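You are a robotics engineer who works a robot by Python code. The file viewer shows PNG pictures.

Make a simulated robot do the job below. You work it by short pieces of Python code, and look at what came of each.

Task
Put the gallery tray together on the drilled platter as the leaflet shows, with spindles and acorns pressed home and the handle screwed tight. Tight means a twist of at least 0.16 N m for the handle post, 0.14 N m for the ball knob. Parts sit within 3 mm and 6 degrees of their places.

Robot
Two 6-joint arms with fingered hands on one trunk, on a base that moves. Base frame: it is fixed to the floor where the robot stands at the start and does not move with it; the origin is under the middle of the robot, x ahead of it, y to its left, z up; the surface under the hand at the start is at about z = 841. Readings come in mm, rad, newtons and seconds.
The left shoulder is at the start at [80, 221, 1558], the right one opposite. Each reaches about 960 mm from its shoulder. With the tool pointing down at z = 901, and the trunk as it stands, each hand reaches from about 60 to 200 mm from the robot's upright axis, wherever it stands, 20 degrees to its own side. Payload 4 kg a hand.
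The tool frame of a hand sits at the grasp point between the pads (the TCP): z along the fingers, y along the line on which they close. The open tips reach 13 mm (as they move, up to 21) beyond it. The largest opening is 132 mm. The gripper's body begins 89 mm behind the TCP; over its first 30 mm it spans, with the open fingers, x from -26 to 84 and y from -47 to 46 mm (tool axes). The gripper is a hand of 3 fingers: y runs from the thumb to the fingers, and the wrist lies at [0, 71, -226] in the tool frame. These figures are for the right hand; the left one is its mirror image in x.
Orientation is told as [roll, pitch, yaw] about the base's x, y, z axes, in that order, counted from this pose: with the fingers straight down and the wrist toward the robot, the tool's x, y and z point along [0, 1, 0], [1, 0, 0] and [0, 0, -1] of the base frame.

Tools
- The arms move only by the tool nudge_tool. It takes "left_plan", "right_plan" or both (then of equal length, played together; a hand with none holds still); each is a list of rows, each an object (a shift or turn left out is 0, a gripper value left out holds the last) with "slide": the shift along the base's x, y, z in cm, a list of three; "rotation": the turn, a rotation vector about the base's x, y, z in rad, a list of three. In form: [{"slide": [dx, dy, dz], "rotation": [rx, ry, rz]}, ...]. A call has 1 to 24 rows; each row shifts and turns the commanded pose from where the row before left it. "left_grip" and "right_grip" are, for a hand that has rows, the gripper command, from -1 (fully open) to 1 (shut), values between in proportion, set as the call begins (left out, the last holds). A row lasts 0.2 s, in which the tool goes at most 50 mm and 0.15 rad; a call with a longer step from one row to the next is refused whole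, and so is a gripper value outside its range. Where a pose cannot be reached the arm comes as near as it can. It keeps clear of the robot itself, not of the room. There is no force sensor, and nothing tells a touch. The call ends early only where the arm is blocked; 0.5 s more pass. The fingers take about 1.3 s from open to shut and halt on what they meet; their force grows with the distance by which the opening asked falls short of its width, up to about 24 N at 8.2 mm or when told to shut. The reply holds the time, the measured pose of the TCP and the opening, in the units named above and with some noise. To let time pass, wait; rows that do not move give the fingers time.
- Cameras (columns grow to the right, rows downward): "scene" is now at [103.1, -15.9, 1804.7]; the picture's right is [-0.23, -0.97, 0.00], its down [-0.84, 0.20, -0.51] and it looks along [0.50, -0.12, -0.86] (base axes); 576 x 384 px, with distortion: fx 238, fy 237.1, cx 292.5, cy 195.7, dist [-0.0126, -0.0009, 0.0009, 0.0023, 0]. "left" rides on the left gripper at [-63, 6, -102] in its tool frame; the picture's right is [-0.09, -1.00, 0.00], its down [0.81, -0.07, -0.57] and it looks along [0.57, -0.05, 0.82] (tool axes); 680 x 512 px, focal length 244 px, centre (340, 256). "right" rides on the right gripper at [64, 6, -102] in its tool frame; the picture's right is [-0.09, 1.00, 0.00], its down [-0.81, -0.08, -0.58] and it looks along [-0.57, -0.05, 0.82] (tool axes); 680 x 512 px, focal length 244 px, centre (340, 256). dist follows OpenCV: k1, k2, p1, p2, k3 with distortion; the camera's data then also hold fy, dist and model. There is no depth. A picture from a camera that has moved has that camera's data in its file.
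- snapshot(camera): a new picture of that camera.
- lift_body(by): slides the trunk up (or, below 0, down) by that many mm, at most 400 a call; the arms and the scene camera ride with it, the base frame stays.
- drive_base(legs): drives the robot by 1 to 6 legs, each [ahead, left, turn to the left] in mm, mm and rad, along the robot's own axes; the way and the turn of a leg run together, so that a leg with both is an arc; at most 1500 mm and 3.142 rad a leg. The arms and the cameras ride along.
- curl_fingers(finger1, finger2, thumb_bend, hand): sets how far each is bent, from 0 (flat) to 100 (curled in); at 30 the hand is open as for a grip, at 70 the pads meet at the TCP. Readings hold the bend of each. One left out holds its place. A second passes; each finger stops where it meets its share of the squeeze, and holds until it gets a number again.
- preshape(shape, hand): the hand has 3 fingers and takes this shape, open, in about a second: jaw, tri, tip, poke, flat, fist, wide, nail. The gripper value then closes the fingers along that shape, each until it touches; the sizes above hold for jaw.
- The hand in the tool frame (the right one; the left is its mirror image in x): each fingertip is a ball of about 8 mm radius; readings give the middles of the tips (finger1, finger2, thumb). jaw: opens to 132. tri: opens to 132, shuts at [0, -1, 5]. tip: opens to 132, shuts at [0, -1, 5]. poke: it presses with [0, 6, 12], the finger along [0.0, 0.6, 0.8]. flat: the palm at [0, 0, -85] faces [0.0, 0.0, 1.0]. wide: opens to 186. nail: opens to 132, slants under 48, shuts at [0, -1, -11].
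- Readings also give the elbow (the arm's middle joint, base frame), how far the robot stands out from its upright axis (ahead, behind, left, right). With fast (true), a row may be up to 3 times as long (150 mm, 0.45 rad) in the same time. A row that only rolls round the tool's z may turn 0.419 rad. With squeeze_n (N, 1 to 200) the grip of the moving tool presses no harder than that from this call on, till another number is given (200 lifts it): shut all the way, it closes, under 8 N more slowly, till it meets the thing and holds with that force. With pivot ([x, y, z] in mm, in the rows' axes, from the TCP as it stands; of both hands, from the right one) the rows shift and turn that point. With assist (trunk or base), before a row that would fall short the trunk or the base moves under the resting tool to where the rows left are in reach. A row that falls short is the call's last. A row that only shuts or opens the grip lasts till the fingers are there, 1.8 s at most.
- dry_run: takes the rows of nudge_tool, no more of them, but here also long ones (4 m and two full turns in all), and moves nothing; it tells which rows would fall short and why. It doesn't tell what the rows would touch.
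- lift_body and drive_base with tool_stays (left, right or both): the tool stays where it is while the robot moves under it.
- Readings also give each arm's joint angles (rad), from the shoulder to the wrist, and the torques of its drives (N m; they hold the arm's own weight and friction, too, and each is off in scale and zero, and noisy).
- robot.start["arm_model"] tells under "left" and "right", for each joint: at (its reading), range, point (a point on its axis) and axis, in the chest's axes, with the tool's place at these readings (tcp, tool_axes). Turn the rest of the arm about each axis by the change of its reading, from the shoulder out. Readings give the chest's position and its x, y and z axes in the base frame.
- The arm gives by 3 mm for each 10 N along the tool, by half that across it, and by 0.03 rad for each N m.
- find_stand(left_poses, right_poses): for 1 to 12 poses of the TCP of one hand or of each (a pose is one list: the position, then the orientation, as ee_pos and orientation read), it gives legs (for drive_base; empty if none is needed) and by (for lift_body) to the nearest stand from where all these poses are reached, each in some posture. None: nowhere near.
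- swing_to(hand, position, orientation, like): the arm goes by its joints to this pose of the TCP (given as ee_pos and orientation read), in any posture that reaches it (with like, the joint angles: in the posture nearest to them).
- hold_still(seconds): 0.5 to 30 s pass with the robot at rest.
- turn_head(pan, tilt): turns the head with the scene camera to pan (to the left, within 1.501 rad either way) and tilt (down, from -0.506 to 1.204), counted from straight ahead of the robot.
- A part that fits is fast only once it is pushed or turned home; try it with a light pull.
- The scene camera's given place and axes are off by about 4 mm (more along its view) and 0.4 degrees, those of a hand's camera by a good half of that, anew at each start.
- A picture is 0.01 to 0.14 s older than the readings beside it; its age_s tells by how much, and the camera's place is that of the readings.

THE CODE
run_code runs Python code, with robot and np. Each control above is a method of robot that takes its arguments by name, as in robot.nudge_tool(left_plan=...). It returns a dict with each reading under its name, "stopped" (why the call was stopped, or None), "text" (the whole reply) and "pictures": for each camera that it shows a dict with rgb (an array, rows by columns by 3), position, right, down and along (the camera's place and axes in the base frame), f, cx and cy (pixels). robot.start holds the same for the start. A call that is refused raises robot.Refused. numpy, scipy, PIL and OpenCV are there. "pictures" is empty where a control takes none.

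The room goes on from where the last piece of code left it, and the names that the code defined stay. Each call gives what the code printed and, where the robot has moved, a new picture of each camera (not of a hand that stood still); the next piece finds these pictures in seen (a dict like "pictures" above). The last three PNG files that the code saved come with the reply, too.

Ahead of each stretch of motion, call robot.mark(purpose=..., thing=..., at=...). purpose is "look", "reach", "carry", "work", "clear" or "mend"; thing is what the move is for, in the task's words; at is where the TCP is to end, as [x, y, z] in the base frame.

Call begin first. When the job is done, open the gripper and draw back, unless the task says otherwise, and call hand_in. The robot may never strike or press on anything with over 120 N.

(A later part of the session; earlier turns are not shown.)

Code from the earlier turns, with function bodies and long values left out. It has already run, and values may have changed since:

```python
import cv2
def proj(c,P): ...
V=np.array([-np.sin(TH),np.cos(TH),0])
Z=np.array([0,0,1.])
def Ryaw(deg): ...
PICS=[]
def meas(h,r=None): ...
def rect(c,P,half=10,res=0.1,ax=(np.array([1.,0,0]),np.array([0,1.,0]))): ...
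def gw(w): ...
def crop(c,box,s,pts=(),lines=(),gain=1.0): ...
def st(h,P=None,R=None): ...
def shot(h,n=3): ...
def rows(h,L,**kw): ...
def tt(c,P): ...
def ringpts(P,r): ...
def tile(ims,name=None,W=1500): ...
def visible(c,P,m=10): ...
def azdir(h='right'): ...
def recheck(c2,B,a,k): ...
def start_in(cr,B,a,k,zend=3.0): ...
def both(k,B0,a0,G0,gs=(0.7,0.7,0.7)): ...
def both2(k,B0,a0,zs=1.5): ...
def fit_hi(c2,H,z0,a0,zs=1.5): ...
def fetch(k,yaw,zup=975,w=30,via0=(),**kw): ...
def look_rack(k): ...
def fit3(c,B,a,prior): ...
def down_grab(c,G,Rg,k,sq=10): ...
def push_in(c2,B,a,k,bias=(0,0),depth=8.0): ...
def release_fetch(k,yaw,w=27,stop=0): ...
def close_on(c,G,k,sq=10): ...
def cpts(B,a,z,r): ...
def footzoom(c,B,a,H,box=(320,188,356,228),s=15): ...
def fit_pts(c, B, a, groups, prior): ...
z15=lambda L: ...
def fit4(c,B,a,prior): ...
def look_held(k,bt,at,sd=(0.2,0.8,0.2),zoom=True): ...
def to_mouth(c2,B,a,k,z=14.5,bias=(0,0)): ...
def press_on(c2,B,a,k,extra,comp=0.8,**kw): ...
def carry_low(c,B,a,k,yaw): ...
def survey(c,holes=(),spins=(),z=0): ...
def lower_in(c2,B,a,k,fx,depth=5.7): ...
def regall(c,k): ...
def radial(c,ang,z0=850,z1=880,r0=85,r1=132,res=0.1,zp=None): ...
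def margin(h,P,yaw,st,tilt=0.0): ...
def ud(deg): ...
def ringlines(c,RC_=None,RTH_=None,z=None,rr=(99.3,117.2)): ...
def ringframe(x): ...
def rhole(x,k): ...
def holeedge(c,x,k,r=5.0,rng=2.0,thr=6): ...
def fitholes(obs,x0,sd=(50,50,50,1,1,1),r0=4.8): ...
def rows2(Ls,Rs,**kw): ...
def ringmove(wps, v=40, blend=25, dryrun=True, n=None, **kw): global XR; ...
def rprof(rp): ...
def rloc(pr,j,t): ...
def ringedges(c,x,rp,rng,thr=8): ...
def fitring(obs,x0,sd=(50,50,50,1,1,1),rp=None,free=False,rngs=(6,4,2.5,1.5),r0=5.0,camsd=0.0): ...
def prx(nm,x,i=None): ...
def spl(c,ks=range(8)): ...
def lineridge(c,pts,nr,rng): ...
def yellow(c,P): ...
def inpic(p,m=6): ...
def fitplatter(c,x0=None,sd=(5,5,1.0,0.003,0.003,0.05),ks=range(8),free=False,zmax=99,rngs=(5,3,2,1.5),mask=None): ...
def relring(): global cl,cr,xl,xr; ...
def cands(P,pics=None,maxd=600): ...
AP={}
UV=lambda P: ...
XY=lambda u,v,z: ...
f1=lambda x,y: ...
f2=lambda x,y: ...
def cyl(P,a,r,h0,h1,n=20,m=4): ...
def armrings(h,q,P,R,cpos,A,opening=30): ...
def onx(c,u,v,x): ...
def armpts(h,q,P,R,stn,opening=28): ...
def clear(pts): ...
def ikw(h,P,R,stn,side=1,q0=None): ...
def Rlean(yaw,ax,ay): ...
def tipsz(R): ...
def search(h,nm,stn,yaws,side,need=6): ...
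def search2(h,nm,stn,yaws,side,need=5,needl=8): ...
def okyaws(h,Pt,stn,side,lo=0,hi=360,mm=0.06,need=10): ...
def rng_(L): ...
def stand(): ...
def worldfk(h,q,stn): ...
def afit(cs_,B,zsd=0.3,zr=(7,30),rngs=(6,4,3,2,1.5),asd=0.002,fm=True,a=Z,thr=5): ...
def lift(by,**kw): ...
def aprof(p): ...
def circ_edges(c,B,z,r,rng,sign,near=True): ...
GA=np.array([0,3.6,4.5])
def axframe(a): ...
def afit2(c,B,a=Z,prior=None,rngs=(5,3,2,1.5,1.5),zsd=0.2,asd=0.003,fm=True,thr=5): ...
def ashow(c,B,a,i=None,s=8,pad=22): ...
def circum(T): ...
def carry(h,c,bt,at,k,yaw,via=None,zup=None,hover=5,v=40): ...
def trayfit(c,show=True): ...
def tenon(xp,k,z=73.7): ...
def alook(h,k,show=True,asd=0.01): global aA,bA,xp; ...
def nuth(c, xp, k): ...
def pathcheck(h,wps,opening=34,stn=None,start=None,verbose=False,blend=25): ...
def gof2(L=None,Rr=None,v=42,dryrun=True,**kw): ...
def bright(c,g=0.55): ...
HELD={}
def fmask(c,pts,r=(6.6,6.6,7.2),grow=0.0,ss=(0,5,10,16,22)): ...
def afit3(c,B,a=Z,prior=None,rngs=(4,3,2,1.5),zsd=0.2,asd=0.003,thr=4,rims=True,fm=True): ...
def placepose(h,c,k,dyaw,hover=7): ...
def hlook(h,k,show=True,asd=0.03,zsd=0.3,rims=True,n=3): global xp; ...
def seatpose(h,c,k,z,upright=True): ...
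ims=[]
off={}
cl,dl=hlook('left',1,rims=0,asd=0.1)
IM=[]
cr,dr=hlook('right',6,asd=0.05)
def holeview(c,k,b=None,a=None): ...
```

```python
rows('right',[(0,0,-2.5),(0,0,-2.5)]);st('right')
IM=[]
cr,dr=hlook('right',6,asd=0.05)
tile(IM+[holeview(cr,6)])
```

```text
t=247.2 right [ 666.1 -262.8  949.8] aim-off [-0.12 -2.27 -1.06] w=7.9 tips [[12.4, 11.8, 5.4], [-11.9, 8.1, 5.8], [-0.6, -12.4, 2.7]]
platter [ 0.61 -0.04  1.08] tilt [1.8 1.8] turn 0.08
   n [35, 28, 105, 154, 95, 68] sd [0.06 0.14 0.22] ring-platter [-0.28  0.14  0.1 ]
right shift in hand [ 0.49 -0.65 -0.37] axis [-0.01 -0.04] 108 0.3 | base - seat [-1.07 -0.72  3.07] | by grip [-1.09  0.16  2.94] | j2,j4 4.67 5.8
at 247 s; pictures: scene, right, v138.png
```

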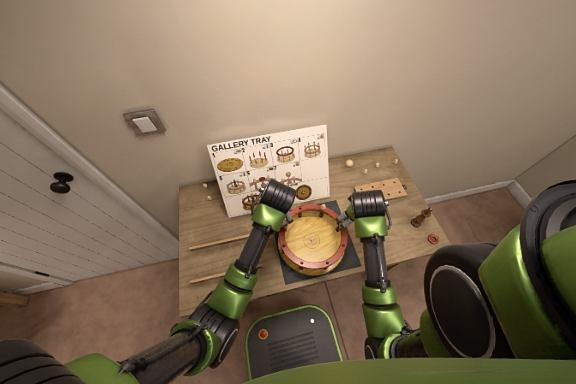

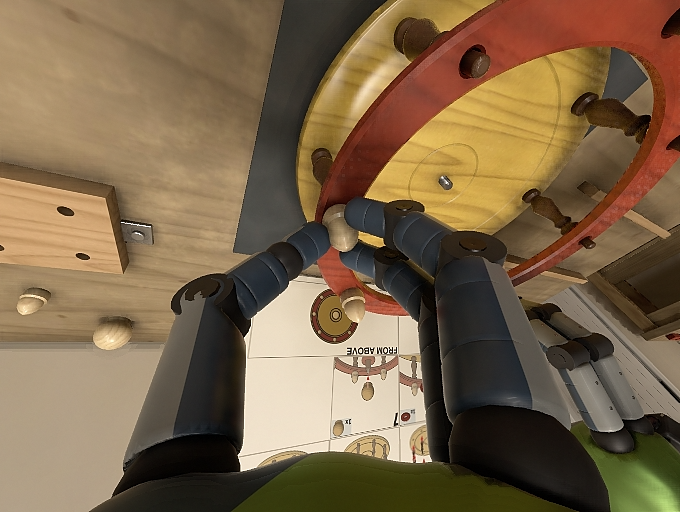

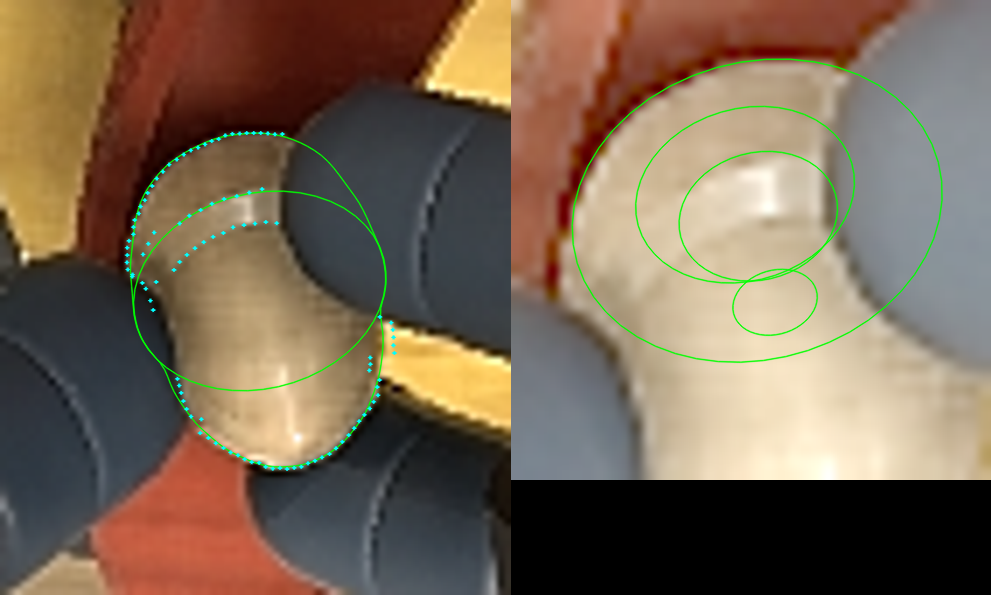

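```python
robot.mark(purpose='work',thing='acorn',at=[float(x) for x in cr['tp']-[0,0,3]])
def pressq(h,dz,comp=0.0,**kw):
    n=max(2,int(np.ceil(abs(dz)/3.0)));rows(h,[tuple((-azdir(h)*comp+[0,0,-dz])/n)]*n,**kw);st(h)
def nuth3(c,k,rims=1):
    S=tenon(c['xp'],k,66.3);b,a,i=afit3(c,c['b'],c['a'],prior=lambda b,a:np.r_[(b-S)[:2]/0.05,a[:2]/0.02,(b-S)[2]/5],rngs=(3,2,1.5),rims=rims);return round(b[2]-S[2],2)
pressq('right',6,0.6,squeeze_n=11)
IM=[]
cr,dr=hlook('right',6,asd=0.05);print(nuth3(cr,6))
tile(IM+[holeview(cr,6)])
```

```text
t=248.3 right [ 665.1 -261.6  946. ] aim-off [-0.52 -1.03  1.14] w=6.7 tips [[12.0, 12.1, 3.3], [-12.5, 6.6, 5.4], [0.2, -11.3, 2.5]]
platter [-0.65  0.49  0.43] tilt [3.2 2.2] turn 0.08
   n [35, 28, 110, 167, 99, 77] sd [0.06 0.14 0.21] ring-platter [-0.3   0.09  0.06]
right shift in hand [ 0.81 -0.44 -0.59] axis [0.01 0.03] 108 0.31 | base - seat [-1.29 -0.28  0.37] | by grip [-0.92  0.71  0.08] | j2,j4 1.42 3.62
-0.55
at 248 s; pictures: scene, v139.png
```

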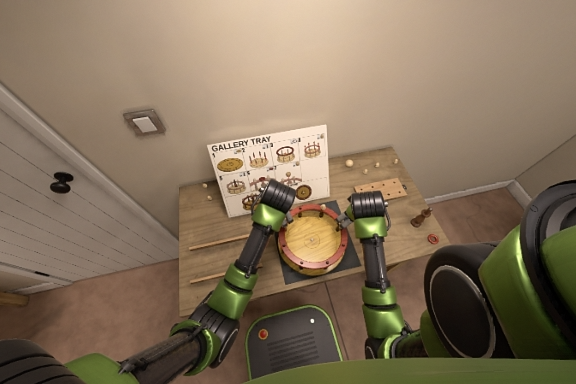

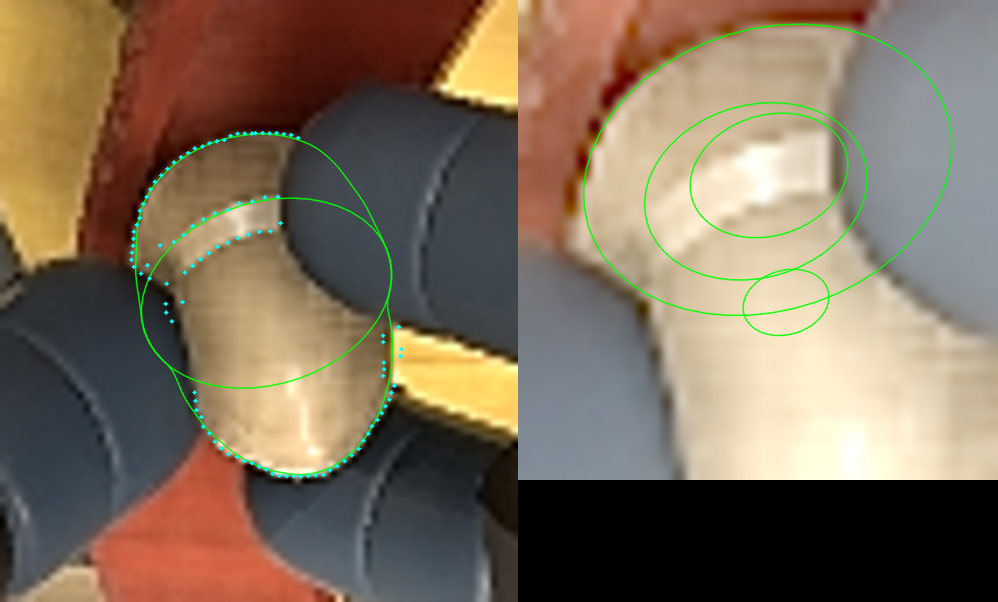

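```python
pressq('right',5,1.2)
IM=[]
cr,dr=hlook('right',6,asd=0.05);print(nuth3(cr,6))
pressq('right',-12.5,-1.8)
cr,dr=hlook('right',6,asd=0.05,zsd=2);print(nuth3(cr,6))
tile(IM)
```

```text
t=249.0 right [ 665.8 -261.9  945.5] aim-off [ 1.37 -1.26  5.64] w=7.6 tips [[12.0, 12.1, 3.3], [-12.5, 6.6, 5.4], [-0.7, -10.0, 3.5]]
platter [0.3  0.31 0.09] tilt [2.2 1. ] turn -0.03
   n [38, 28, 112, 162, 74, 66] sd [0.07 0.16 0.24] ring-platter [-0.39  0.07 -0.01]
right shift in hand [ 0.2  -0.21 -0.38] axis [0.02 0.03] 97 0.31 | base - seat [-1.1   0.03 -0.7 ] | by grip [-1.06  0.41 -0.98] | j2,j4 -3.81 1.01
-0.97
t=250.7 right [ 666.6 -262.6  949.6] aim-off [ 0.38 -2.06 -2.76] w=5.8 tips [[11.7, 11.5, 4.8], [-12.1, 6.0, 4.7], [-0.7, -10.0, 3.5]]
platter [ 0.36 -0.02  0.69] tilt [1.8 1.6] turn 0.09
   n [38, 33, 104, 156, 95, 71] sd [0.06 0.14 0.21] ring-platter [ 0.03  0.13 -0.03]
right shift in hand [ 2.35 -1.04  0.38] axis [-0.01  0.01] 103 0.29 | base - seat [-1.18 -1.58  2.18] | by grip [-0.11  0.51  3.29] | j2,j4 6.11 6.89
-0.38
at 251 s; pictures: scene, right, v140.png
```

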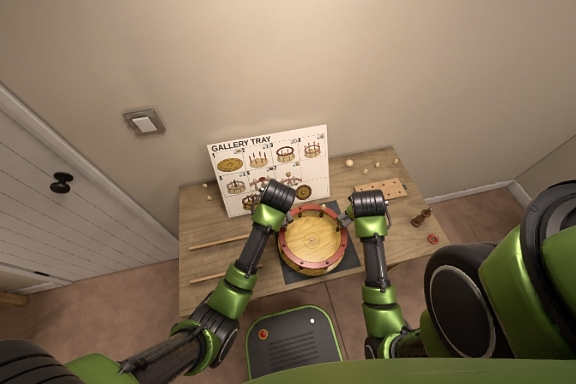

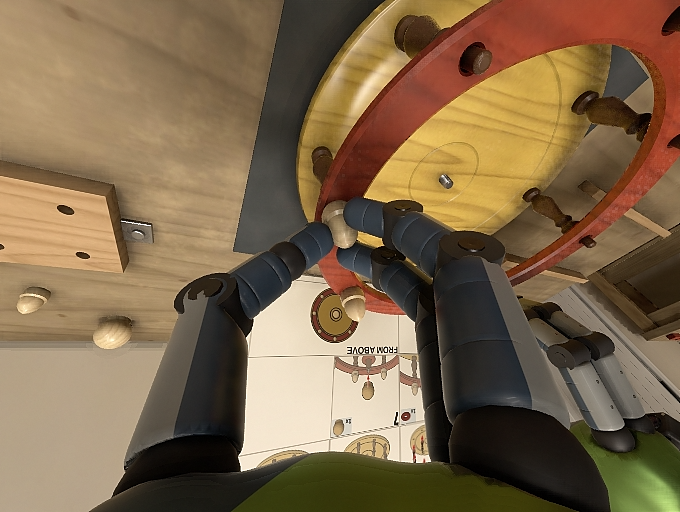

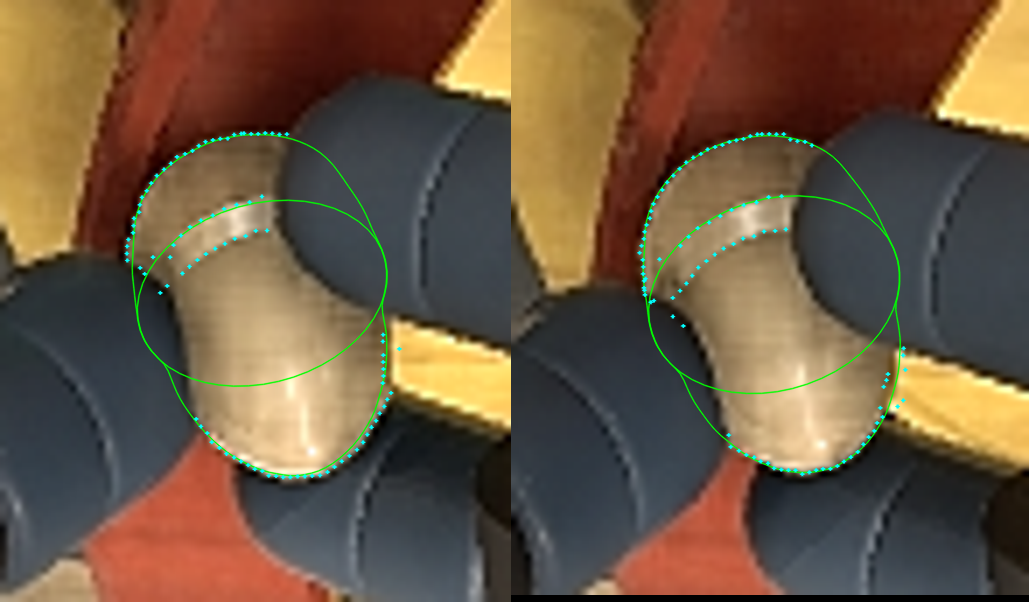

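```python
ADONE=[7,6]
def camat(c,P,R):
    e=dict(c);Q=R@c['tR'].T;e['position']=P+Q@(c['position']-c['tp']);e['tp']=np.array(P);e['tR']=R
    for k in ('right','down','along'): e[k]=Q@c[k]
    return e
for P,yw in ((cr['tp']+[0,0,45],135),(cr['tp']+[40,-25,42],140),(cr['tp']+[40,-25,42],150),(cr['tp']+[80,-50,42],150),(cr['tp']+[40,-25,42],160),(cr['tp']+[80,-50,42],165)):
    e=camat(cr,P,Ryaw(yw));print(P,yw,proj(e,cl['b']),np.linalg.norm(e['position']-cl['b']).round(),ikw('right',P,Ryaw(yw),stand(),1)[0])
```

```text
[ 667.32 -262.51  994.78] 135 [[489.8  323.97]] 295.0 0.31308275655395645
[ 707.32 -287.51  991.78] 140 [[524.34 327.53]] 313.0 0.39632028573232025
[ 707.32 -287.51  991.78] 150 [[487.3  345.88]] 320.0 0.37471886307868507
[ 747.32 -312.51  991.78] 150 [[532.54 344.22]] 343.0 0.3317319492592339
[ 707.32 -287.51  991.78] 160 [[451.81 359.41]] 325.0 0.22355657074505286
[ 747.32 -312.51  991.78] 165 [[472.06 369.09]] 352.0 0.06331178709649965
at 251 s; pictures: none, as the robot has not moved
```

```python
robot.mark(purpose='clear',thing='acorn',at=[float(x) for x in cr['tp']+[0,0,45]])
rows('right',[(0,0,0)],right_grip=gw(33));st('right')
c_open=shot('right');c_open['xp']=fitplatter(c_open,zmax=54)[0];S=tenon(c_open['xp'],6,66.3)
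b,a,i=afit3(c_open,S,asd=0.2,zsd=0.01);print('open: off seat',b-S,a,i['n']);IM=[ashow(c_open,b,a,i,8,14)]
b,a,i=afit2(c_open,S,asd=0.01,zsd=0.01);print('afit2: off seat',b-S,a,i['n'])
def tocam(c,b): d=(c['position']-b)*[1,1,0];return d/np.linalg.norm(d)
cl,dl=hlook('left',1,rims=0,asd=0.1)
HELD['left']=(tt(cl,cl['b']),cl['tR'].T@cl['a'])
Pl,Rl=seatpose('left',cl,1,9.3);Pl=Pl+1.1*tocam(cl,cl['b'])
AP['R2']=np.array([938.3,-423.9,841]);R2=Ryaw(140);G2=AP['R2']+[0,0,13.3]-R2@GA
cr=c_open
Wr=[(cr['tp']+[0,-3,42],cr['tR']),(np.r_[(0.5*cr['tp']+0.5*G2)[:2],975],Ryaw(138)),(G2+[0,0,65],R2),(G2+[0,0,28],R2)]
pathcheck('right',Wr+[(G2,R2)]);print(ikw('left',Pl,Rl,stand(),-1))
robot.mark(purpose='reach',thing='acorn',at=[float(x) for x in G2])
gof2((cl,[(Pl,Rl)]),(cr,Wr),v=40);st('left');st('right')
cl,dl=hlook('left',1,rims=0,asd=0.1);print('to camera',tocam(cl,cl['b']))
cr=shot('right');bR,a,i=afit2(cr,AP['R2']);print('R2',bR,i['n'],i['rms'],'in tool',tt(cr,bR+[0,0,13]));AP['R2']=np.r_[bR[:2],841]
tile(IM+[holeview(cl,1),ashow(cr,bR,a,i,6,20)])
```

```text
t=251.9 right [ 666.8 -261.8  950.1] aim-off [ 0.58 -1.26 -2.26] w=34.2 tips [[12.5, 25.1, 5.5], [-11.9, 24.9, 4.9], [0.3, -25.0, 4.0]]
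open: off seat [-0.19 -0.62  0.  ] [0.03 0.03 1.  ] 173
afit2: off seat [ 0.23 -0.11  0.  ] [0. 0. 1.] 110
platter [ 0.48 -0.96  0.16] tilt [-2.   0.9] turn 0.02
   n [26, 23, 57, 56, 93, 24, 83] sd [0.1  0.17 0.25] ring-platter [ 0.01  0.22 -0.24]
left shift in hand [-0.02 -0.56 -0.14] axis [ 0.02 -0.1 ] 71 0.28 | base - seat [ 1.01 -0.1   8.54] | by grip [ 0.52 -0.4   8.48] | j2,j4 11.48 8.59
margin 0.28 wall 73 leaflet 105 over ring 11 | at end [  0.6  72.8 114.6 999. ]
(np.float64(0.5553436423449558), array([-0.63,  0.1 ,  0.  ,  1.84, -0.28, -1.45, -2.19]))
t=254.7 left [674.1 -56.6 955.7] aim-off [-0.03  0.1   0.82] w=7.8 tips [[-12.8, 12.2, 5.0], [12.7, 8.8, 4.7], [0.1, -13.0, 2.9]]
t=254.7 right [ 938.9 -427.3  887.6] aim-off [-1.68 -3.24 -0.89] w=34.5 tips [[12.5, 25.1, 5.5], [-12.0, 23.9, 5.2], [-0.1, -25.4, 4.1]]
platter [ 0.07 -1.37  0.84] tilt [-2.3  1. ] turn -0.03
   n [30, 24, 69, 75, 78, 17, 82] sd [0.1  0.17 0.24] ring-platter [ 0.04  0.23 -0.01]
left shift in hand [ 0.02  0.03 -0.05] axis [0.   0.01] 76 0.26 | base - seat [-1.79  1.74 10.23] | by grip [-1.77  1.76 10.17] | j2,j4 11.32 8.75
to camera [-0.31  0.95  0.  ]
R2 [ 938.03 -425.08  841.01] 94 0.1684102389847373 in tool [-0.73  2.76 33.24]
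at 255 s; pictures: scene, right, left, v141.png
```

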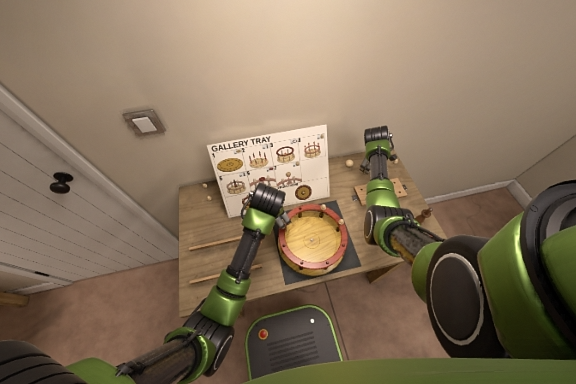

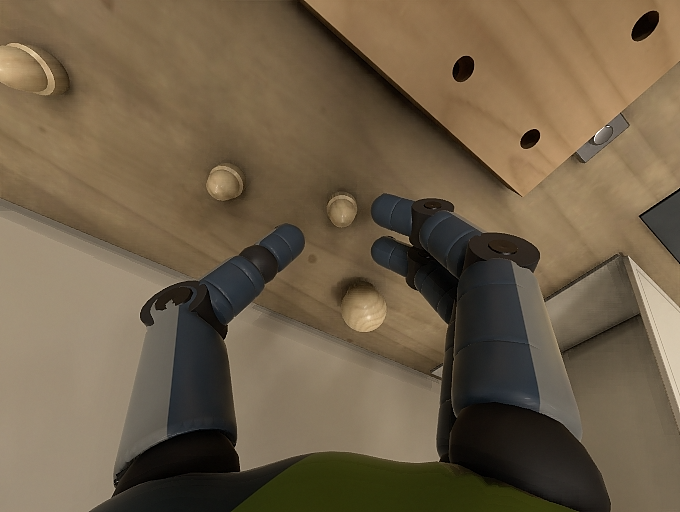

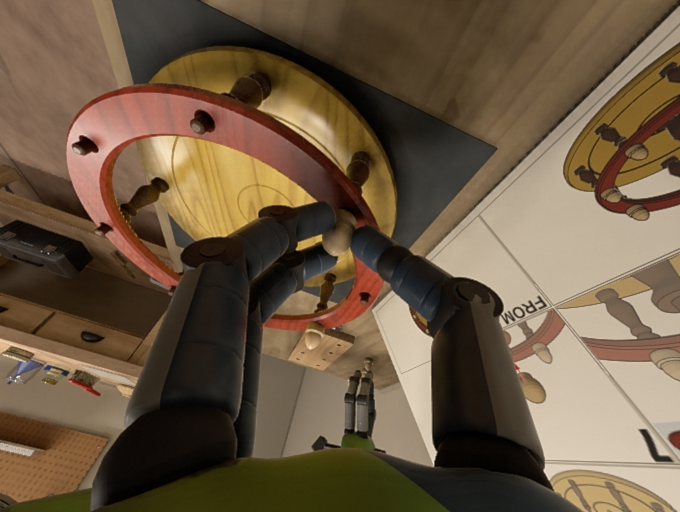

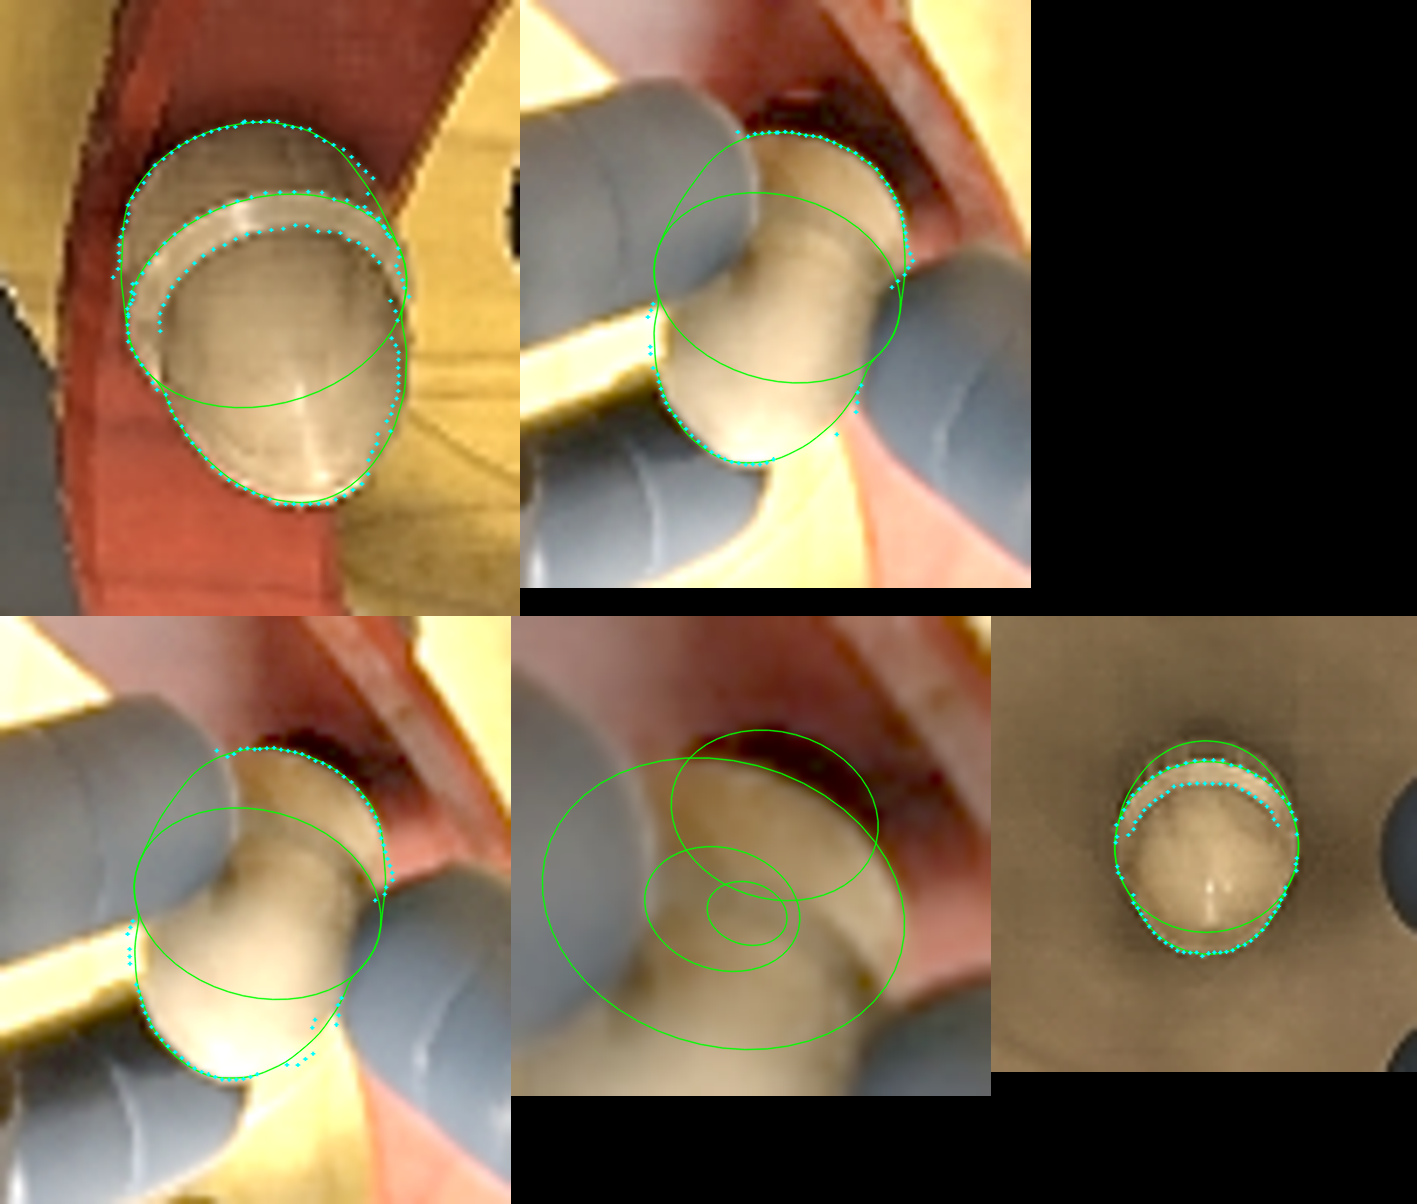

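```python
G2=AP['R2']+[0,0,13.3]-R2@GA
robot.mark(purpose='work',thing='acorn',at=[float(x) for x in cl['tp']-dl])
gof2((cl,[(cl['tp']+[0.6,-0.35,-1.4],cl['tR'])]),(cr,[(G2+[0,0,14],R2),(G2,R2)]),v=16,dryrun=False);st('left');st('right')
IM=[];cl,dl=hlook('left',1,rims=0,asd=0.1)
cr=shot('right');bR,a,i=afit2(cr,AP['R2']);print('R2',bR,i['n'],i['rms'],'in tool',tt(cr,bR+[0,0,13]))
tile(IM+[holeview(cl,1),ashow(cr,bR,a,i,6,20)])
```

```text
t=256.0 left [675.2 -56.7 954.2] aim-off [0.47 0.35 0.72] w=7.8 tips [[-12.8, 12.2, 5.0], [12.7, 8.8, 4.7], [0.1, -13.0, 2.9]]
t=256.0 right [ 941.5 -426.5  857.7] aim-off [-0.01 -2.54 -2.35] w=34.5 tips [[12.5, 25.1, 5.5], [-12.0, 23.9, 5.2], [-0.1, -25.4, 4.1]]
platter [ 0.92 -1.36 -0.01] tilt [-2.7 -0.2] turn -0.15
   n [31, 25, 68, 78, 98, 22, 83] sd [0.09 0.17 0.23] ring-platter [-0.09  0.19 -0.11]
left shift in hand [ 0.25 -0.17 -0.04] axis [-0.01  0.  ] 76 0.26 | base - seat [-1.1   0.92  8.56] | by grip [-1.37  1.05  8.49] | j2,j4 9.93 8.45
R2 [ 939.56 -424.44  841.01] 107 0.20728626540391296 in tool [-0.71  2.97  4.31]
at 256 s; pictures: scene, right, v142.png
```

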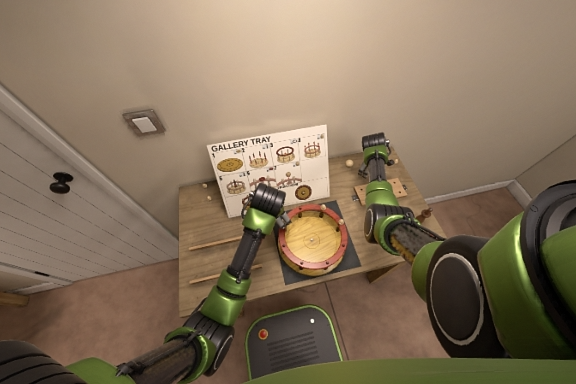

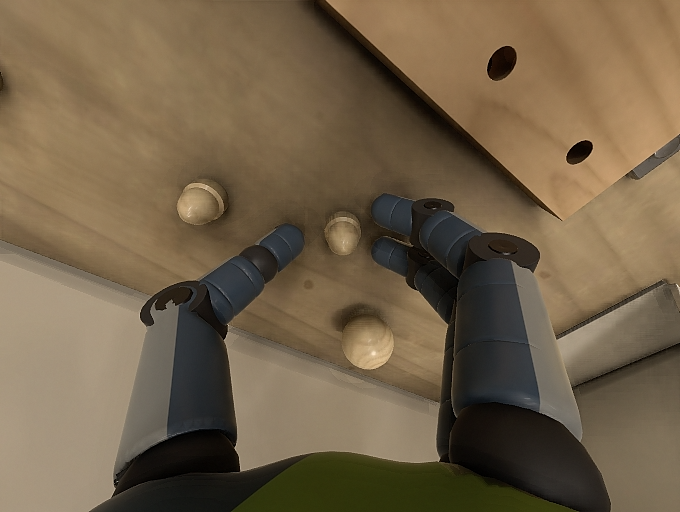

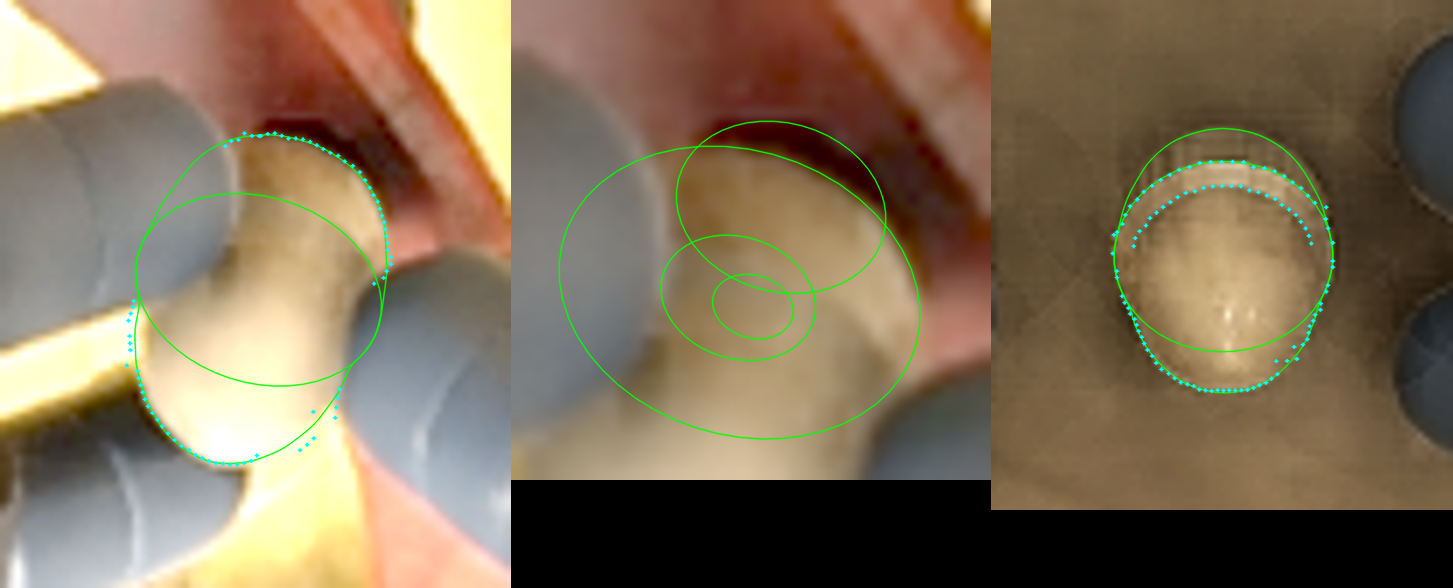

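```python
rows2([(0.4,0,-2.5),(0,0,-2.5)],[(0,0,0),(0,0,0)],right_grip=1,squeeze_n=8);st('left');st('right')
IM=[];cl,dl=hlook('left',1,rims=0,asd=0.1)
cr=shot('right');print(meas('right'))
b,a,i=afit3(cr,bR,asd=0.05,zsd=0.3,thr=3);print('right moved',b-bR,'axis',a,i['n'],round(i['rms'],2),'in tool',tt(cr,b+13*a))
tile(IM+[holeview(cl,1),ashow(cr,b,a,i,7,20)])
```

```text
t=257.1 left [674.  -56.4 949.3] aim-off [-1.13  0.65  0.82] w=7.7 tips [[-11.7, 11.4, 4.0], [11.9, 8.7, 5.0], [0.2, -12.0, 4.4]]
t=257.1 right [ 941.6 -426.6  857.8] aim-off [ 0.09 -2.64 -2.25] w=13.8 tips [[12.9, 12.8, 4.3], [-12.3, 15.6, 5.5], [-0.2, -16.2, 4.4]]
platter [-0.21 -0.87  0.16] tilt [-3.1  0.4] turn 0.05
   n [28, 26, 69, 78, 94, 85] sd [0.09 0.16 0.22] ring-platter [0.09 0.4  0.1 ]
left shift in hand [-0.13 -0.12 -0.08] axis [-0.   -0.02] 66 0.24 | base - seat [-0.73  0.9   4.3 ] | by grip [-0.79  0.71  4.28] | j2,j4 10.71 9.47
(array([ 941.6, -426.6,  857.8]), array([[-0.64, -0.77,  0.  ],
       [-0.77,  0.64,  0.  ],
       [-0.  , -0.  , -1.  ]]))
right moved [ 0.88 -0.79 -0.01] axis [0.01 0.02 1.  ] 125 0.32 in tool [-1.03  1.93  4.48]
at 257 s; pictures: scene, right, left, v143.png
```

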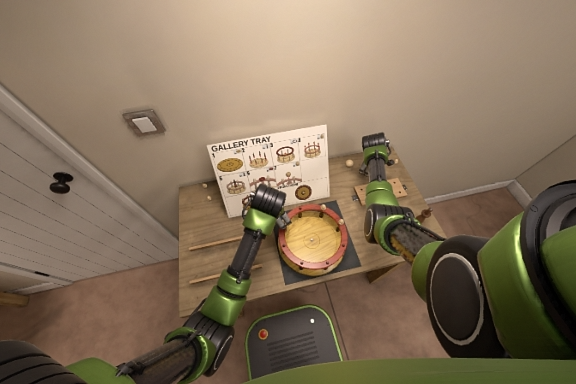

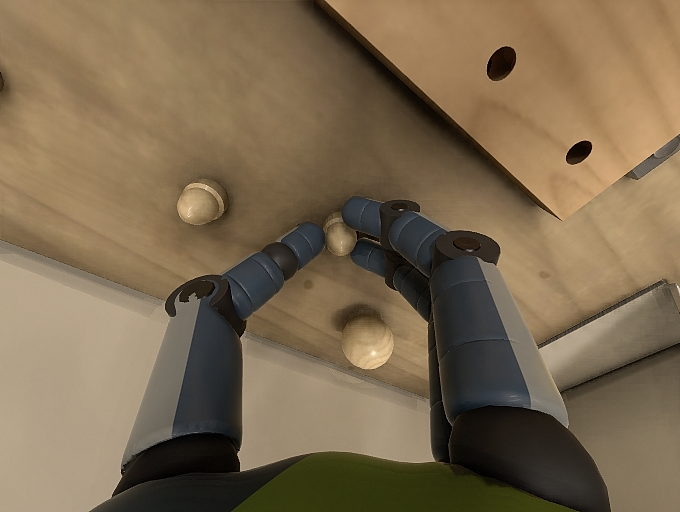

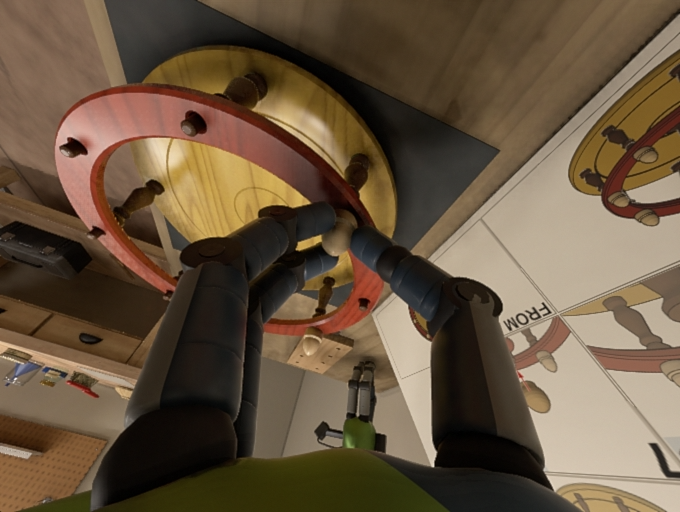

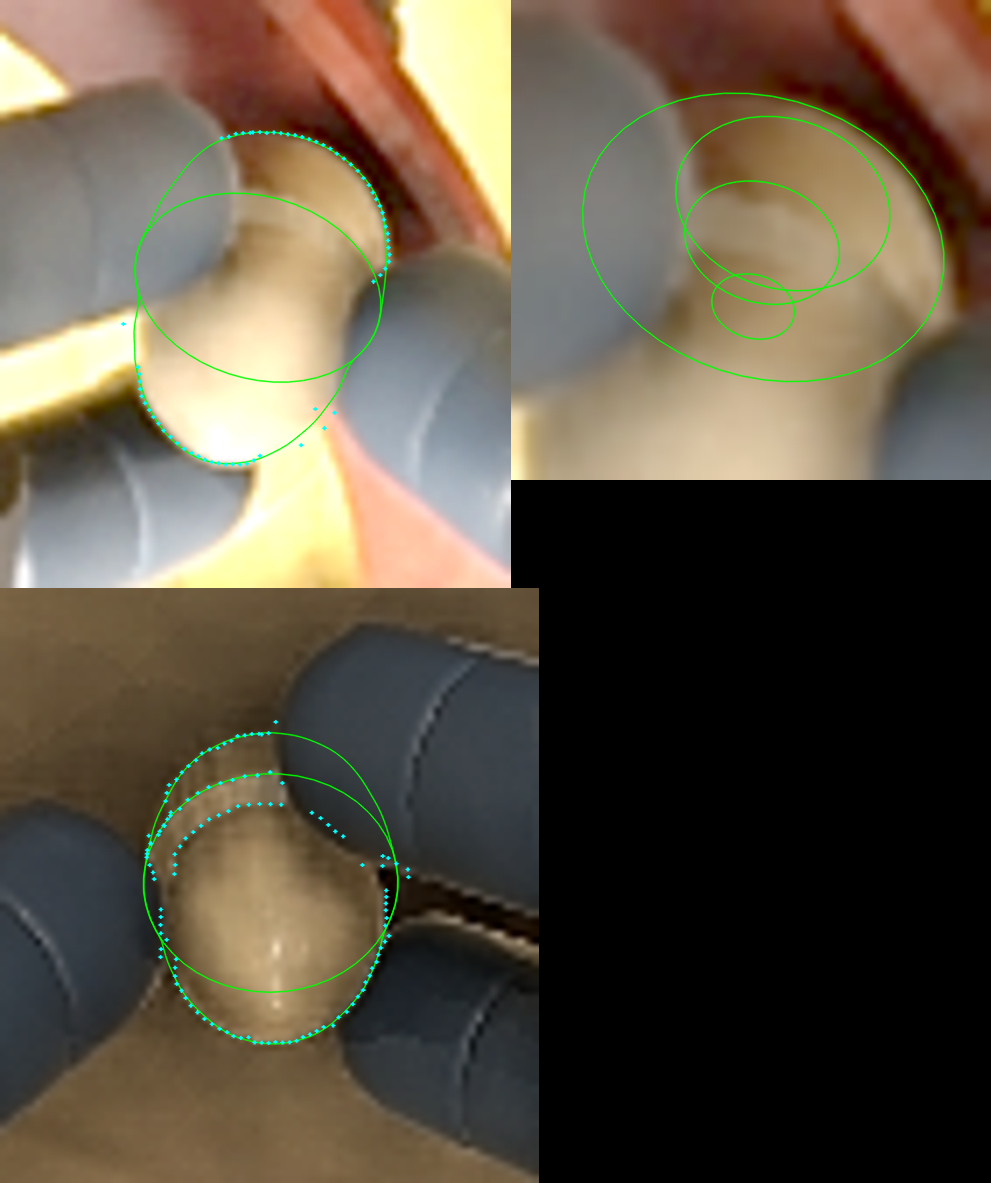

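```python
pressq('left',7.5,0.7,squeeze_n=11)
IM=[];cl,dl=hlook('left',1,rims=0,asd=0.05);print(nuth3(cl,1,0))
if dl[2]<2.2:
    pressq('left',5,1.2);cl,dl=hlook('left',1,rims=0,asd=0.05);print(nuth3(cl,1,0))
tile(IM)
```

```text
t=258.3 left [676.6 -57.6 946. ] aim-off [ 2.09 -0.86  5.02] w=7.8 tips [[-12.9, 11.9, 6.3], [11.5, 6.8, 5.4], [0.4, -10.5, 3.1]]
platter [ 0.26 -1.04  0.39] tilt [-3.4  1.3] turn -0.05
   n [28, 25, 75, 76, 83, 24, 86] sd [0.09 0.16 0.22] ring-platter [0.11 0.59 0.24]
left shift in hand [ 0.24  0.28 -0.04] axis [-0.01 -0.08] 69 0.27 | base - seat [-0.19  0.48  0.44] | by grip [-0.05  0.79  0.3 ] | j2,j4 7.74 5.41
0.53
t=259.1 left [676.4 -57.  944.5] aim-off [ 2.97 -0.79  8.52] w=8.3 tips [[-12.2, 12.6, 4.7], [11.6, 7.2, 3.6], [0.4, -10.5, 3.1]]
platter [ 0.36 -1.03 -0.23] tilt [-3.4  0.7] turn -0.02
   n [28, 26, 73, 78, 86, 26, 89] sd [0.09 0.16 0.22] ring-platter [0.05 0.5  0.17]
left shift in hand [ 0.3   0.58 -0.06] axis [ 0.   -0.11] 76 0.27 | base - seat [-0.46  0.28 -0.28] | by grip [-0.08  0.76 -0.5 ] | j2,j4 2.79 2.29
0.48
at 259 s; pictures: scene, left, v144.png
```

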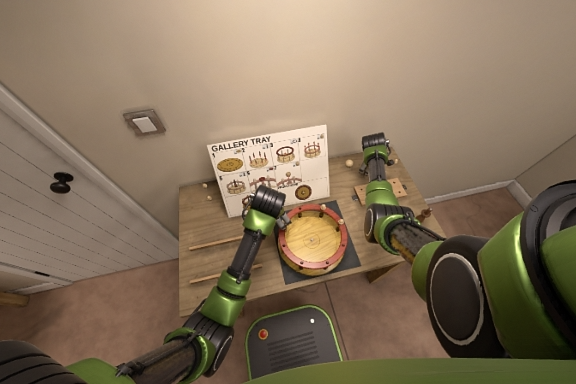

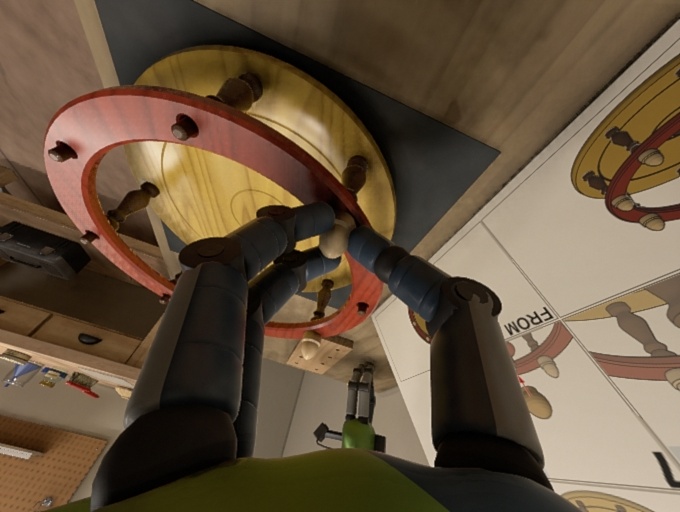

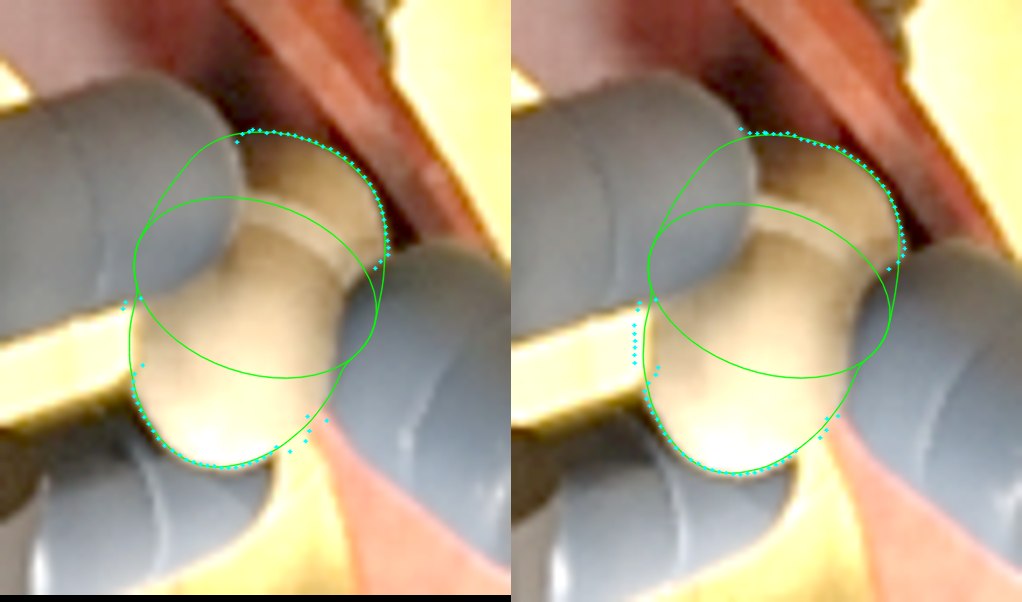

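```python
S=tenon(cl['xp'],1,66.3);b,a,i=afit3(cl,S,asd=0.2,zsd=0.01,rims=1);print('loaded',b-S,a);IM=[ashow(i['c'],b,a,i,8,14)]
pressq('left',-13,-1.9);cl,dl=hlook('left',1,rims=1,asd=0.05,zsd=2);print(nuth3(cl,1,1))
cr=shot('right');b,a,i=afit3(cr,bR,asd=0.05,zsd=0.3,thr=3);print('right moved',b-bR,'axis',a,i['n'],round(i['rms'],2),'in tool',tt(cr,b+13*a),circum(cr['rd']['right_fingertips']));st('right')
tile(IM+[ashow(cr,b,a,i,7,20)])
```

```text
loaded [-0.44  0.2   0.  ] [-0.02 -0.07  1.  ]
t=260.8 left [675.3 -58.7 949.5] aim-off [ 0.16 -1.65  0.52] w=6.0 tips [[-11.5, 12.1, 5.8], [12.0, 4.5, 4.9], [0.4, -10.5, 3.1]]
platter [ 0.37 -1.26  0.32] tilt [-2.8  0.3] turn -0.06
   n [30, 27, 67, 73, 83, 17, 30, 90] sd [0.09 0.16 0.23] ring-platter [-0.01  0.4   0.01]
left shift in hand [-2.15 -0.51 -1.06] axis [-0.02 -0.03] 93 0.23 | base - seat [-0.98  2.34  3.72] | by grip [-0.51 -0.03  3.27] | j2,j4 12.75 9.93
0.87
right moved [ 0.84 -0.95  0.05] axis [-0.02  0.03  1.  ] 66 0.28 in tool [-1.36  2.44  4.4 ] [-1.14  2.84 14.15]
t=260.8 right [ 940.8 -427.6  857.8] aim-off [-0.71 -3.64 -2.25] w=8.4 tips [[12.5, 6.6, 3.8], [-12.0, 11.9, 4.6], [-0.6, -11.8, 3.1]]
at 261 s; pictures: scene, left, v145.png
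```

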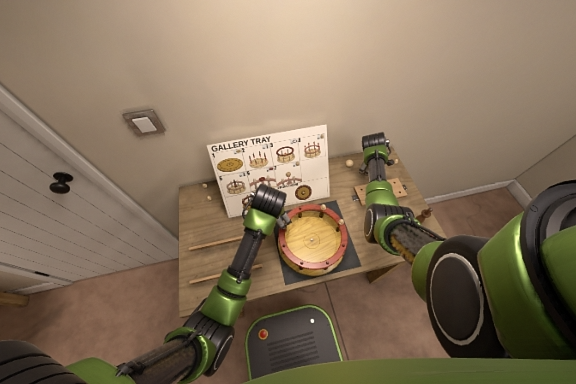

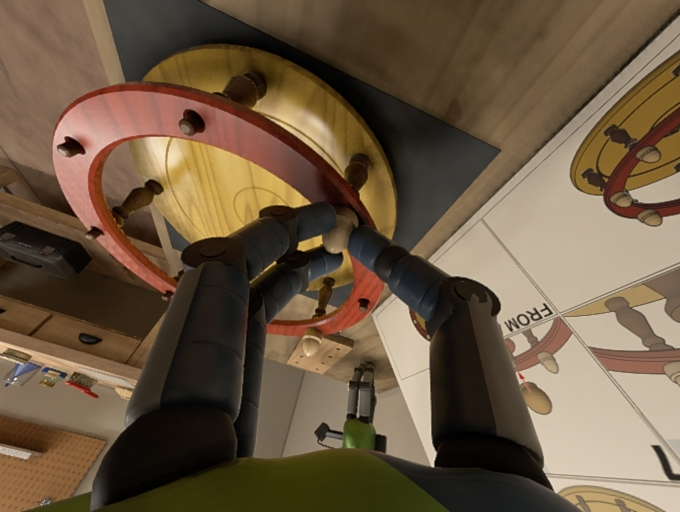

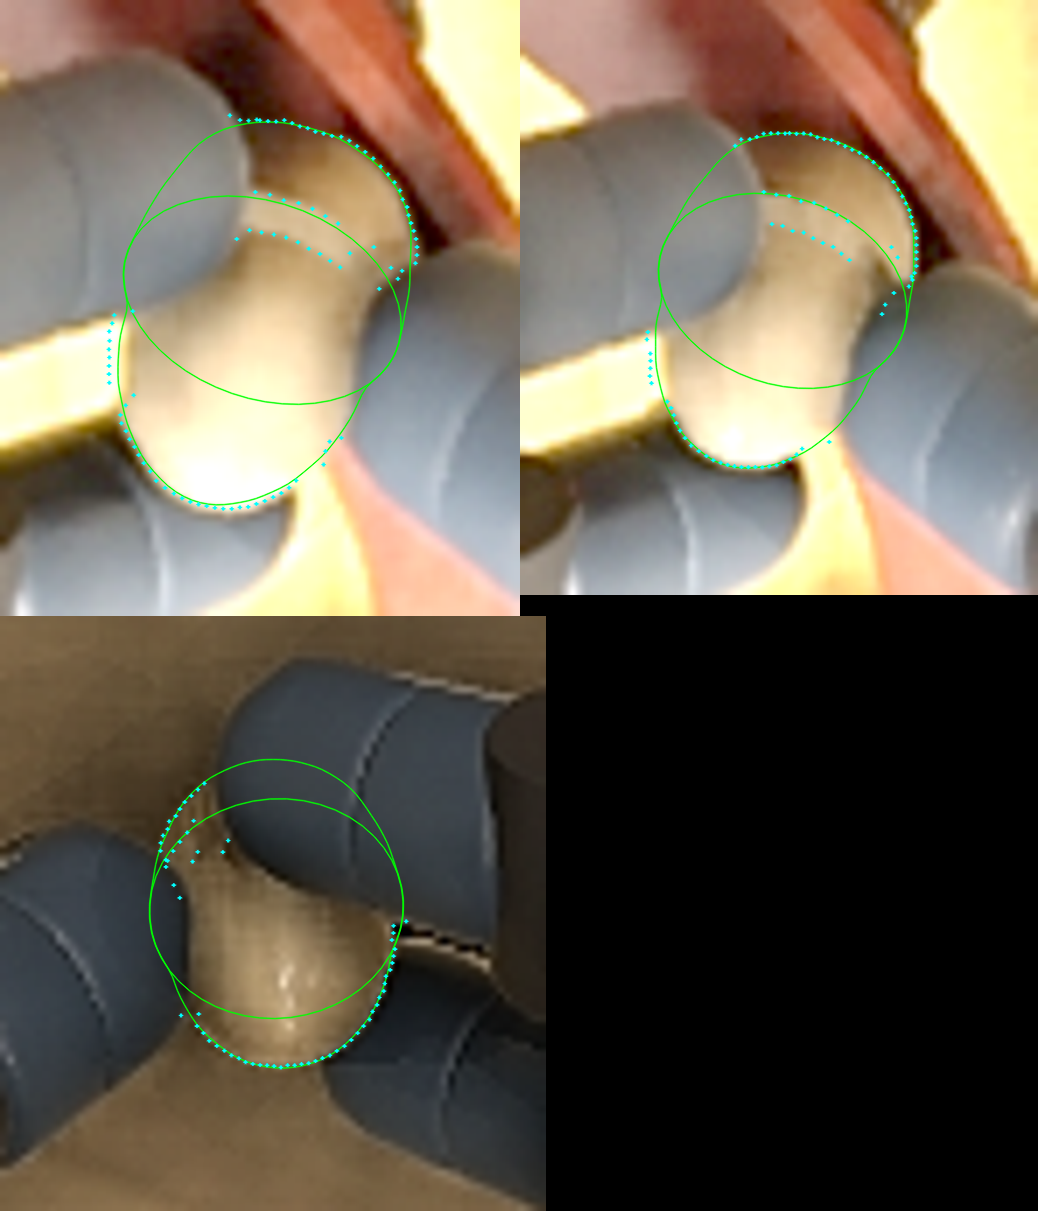

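```python
ADONE=[7,6,1]
b,a,i=afit3(cr,b,asd=0.01,zsd=0.2,thr=3);HELD['right']=(tt(cr,b),cr['tR'].T@Z);print(HELD['right'])
robot.mark(purpose='clear',thing='acorn',at=[float(x) for x in cl['tp']+[0,0,45]])
rows('left',[(0,0,0)],left_grip=gw(33));st('left')
cl=shot('left');cl['xp']=fitplatter(cl,zmax=54)[0];S=tenon(cl['xp'],1,66.3)
b,a,i=afit3(cl,S,asd=0.2,zsd=0.01);print('open: off seat',b-S,a,i['n']);IM=[ashow(i['c'],b,a,i,7,14)]
b,a,i=afit2(cl,S,asd=0.01,zsd=0.01);print('afit2: off seat',b-S,a,i['n'])
c_=[p_ for p_ in PICS if p_['h']=='left' and 233<p_['rd']['time']<234][0]
for nm in ('L2','L3'):
    b,a,i=afit2(c_,AP[nm]);print(nm,b,UV(b),i['n'],round(i['rms'],2));AP[nm]=np.r_[b[:2],841]
RL=Ryaw(225);GL=AP['L2']+[0,0,13.8]-RL@GA
Wl=[(cl['tp']+[0,8,40],cl['tR']),(XY(730,40,975),Ryaw(215)),(XY(840,95,940),RL),(GL+[0,0,28],RL)]
Pr,Rr=placepose('right',cr,0,10,hover=7)
Wr=[(cr['tp']+[0,0,55],cr['tR']),(XY(760,-480,975),Ryaw(143)),(np.r_[Pr[:2],990]-40*V,Rr),(Pr+[0,0,20],Rr),(Pr,Rr)]
o1=pathcheck('left',Wl+[(GL,RL)]);o2=pathcheck('right',Wr,15)
if min(o1[:,1:3].min(),o2[:,1:3].min())>12 and min(o1[:,0].min(),o2[:,0].min())>0.05:
    robot.mark(purpose='carry',thing='acorn',at=[float(x) for x in Pr-[0,0,14.4]])
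    gof2((cl,Wl),(cr,Wr),v=40);st('left');st('right')
    cr,dr=hlook('right',0,asd=0.02)
    cl=shot('left');bL,a,i=afit2(cl,AP['L2']);print('L2',bL,i['n'],i['rms'],'in tool',tt(cl,bL+[0,0,13]));AP['L2']=np.r_[bL[:2],841]
    tile(IM+[ashow(bright(cl),bL,a,i,6,20)])
```

```text
(array([-1.19,  2.39, 17.34]), array([-0.,  0., -1.]))
t=261.9 left [675.1 -58.4 949.2] aim-off [-0.04 -1.35  0.22] w=34.8 tips [[-12.1, 24.7, 4.8], [11.5, 24.7, 4.5], [-0.3, -25.6, 4.1]]
open: off seat [ 0.12 -0.38  0.  ] [-0.02 -0.04  1.  ] 147
afit2: off seat [-0.16 -1.04  0.  ] [ 0. -0.  1.] 88
L2 [834.72 250.78 841.02] [867.08  88.42 841.02] 88 0.15
L3 [898.41 278.26 841.04] [934.81 103.36 841.04] 104 0.13
margin 0.46 wall 37 leaflet 22 over ring 6 | at end [  0.7  37.1  25.1 999. ]
margin 0.40 wall 73 leaflet 75 over ring 20 | at end [  0.4 220.   92.   19.6]
t=265.7 left [835.8 255.8 888.2] aim-off [-0.95  0.5   1.43] w=35.0 tips [[-12.1, 24.7, 4.8], [11.5, 24.7, 4.5], [-0.3, -25.6, 4.1]]
t=265.7 right [ 729.5 -118.2  960.6] aim-off [-1.19 -0.14 -0.21] w=6.7 tips [[12.3, 6.3, 4.6], [-11.5, 10.5, 4.2], [-0.6, -11.8, 3.1]]
platter [-1.06 -0.12  0.44] tilt [-0.1  0.4] turn 0.12
   n [32, 73, 40, 58, 127, 19] sd [0.11 0.12 0.29] ring-platter [ 0.41 -0.92  1.32]
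right shift in hand [1.26 0.08 0.02] axis [-0.01  0.  ] 62 0.33 | base - seat [-0.85  2.53 14.98] | by grip [-0.15  3.58 15.  ] | j2,j4 11.07 6.34
L2 [834.02 249.74 841.01] 71 0.22376033364274647 in tool [ 2.    5.74 34.36]
at 266 s; pictures: scene, right, left, v146.png
```

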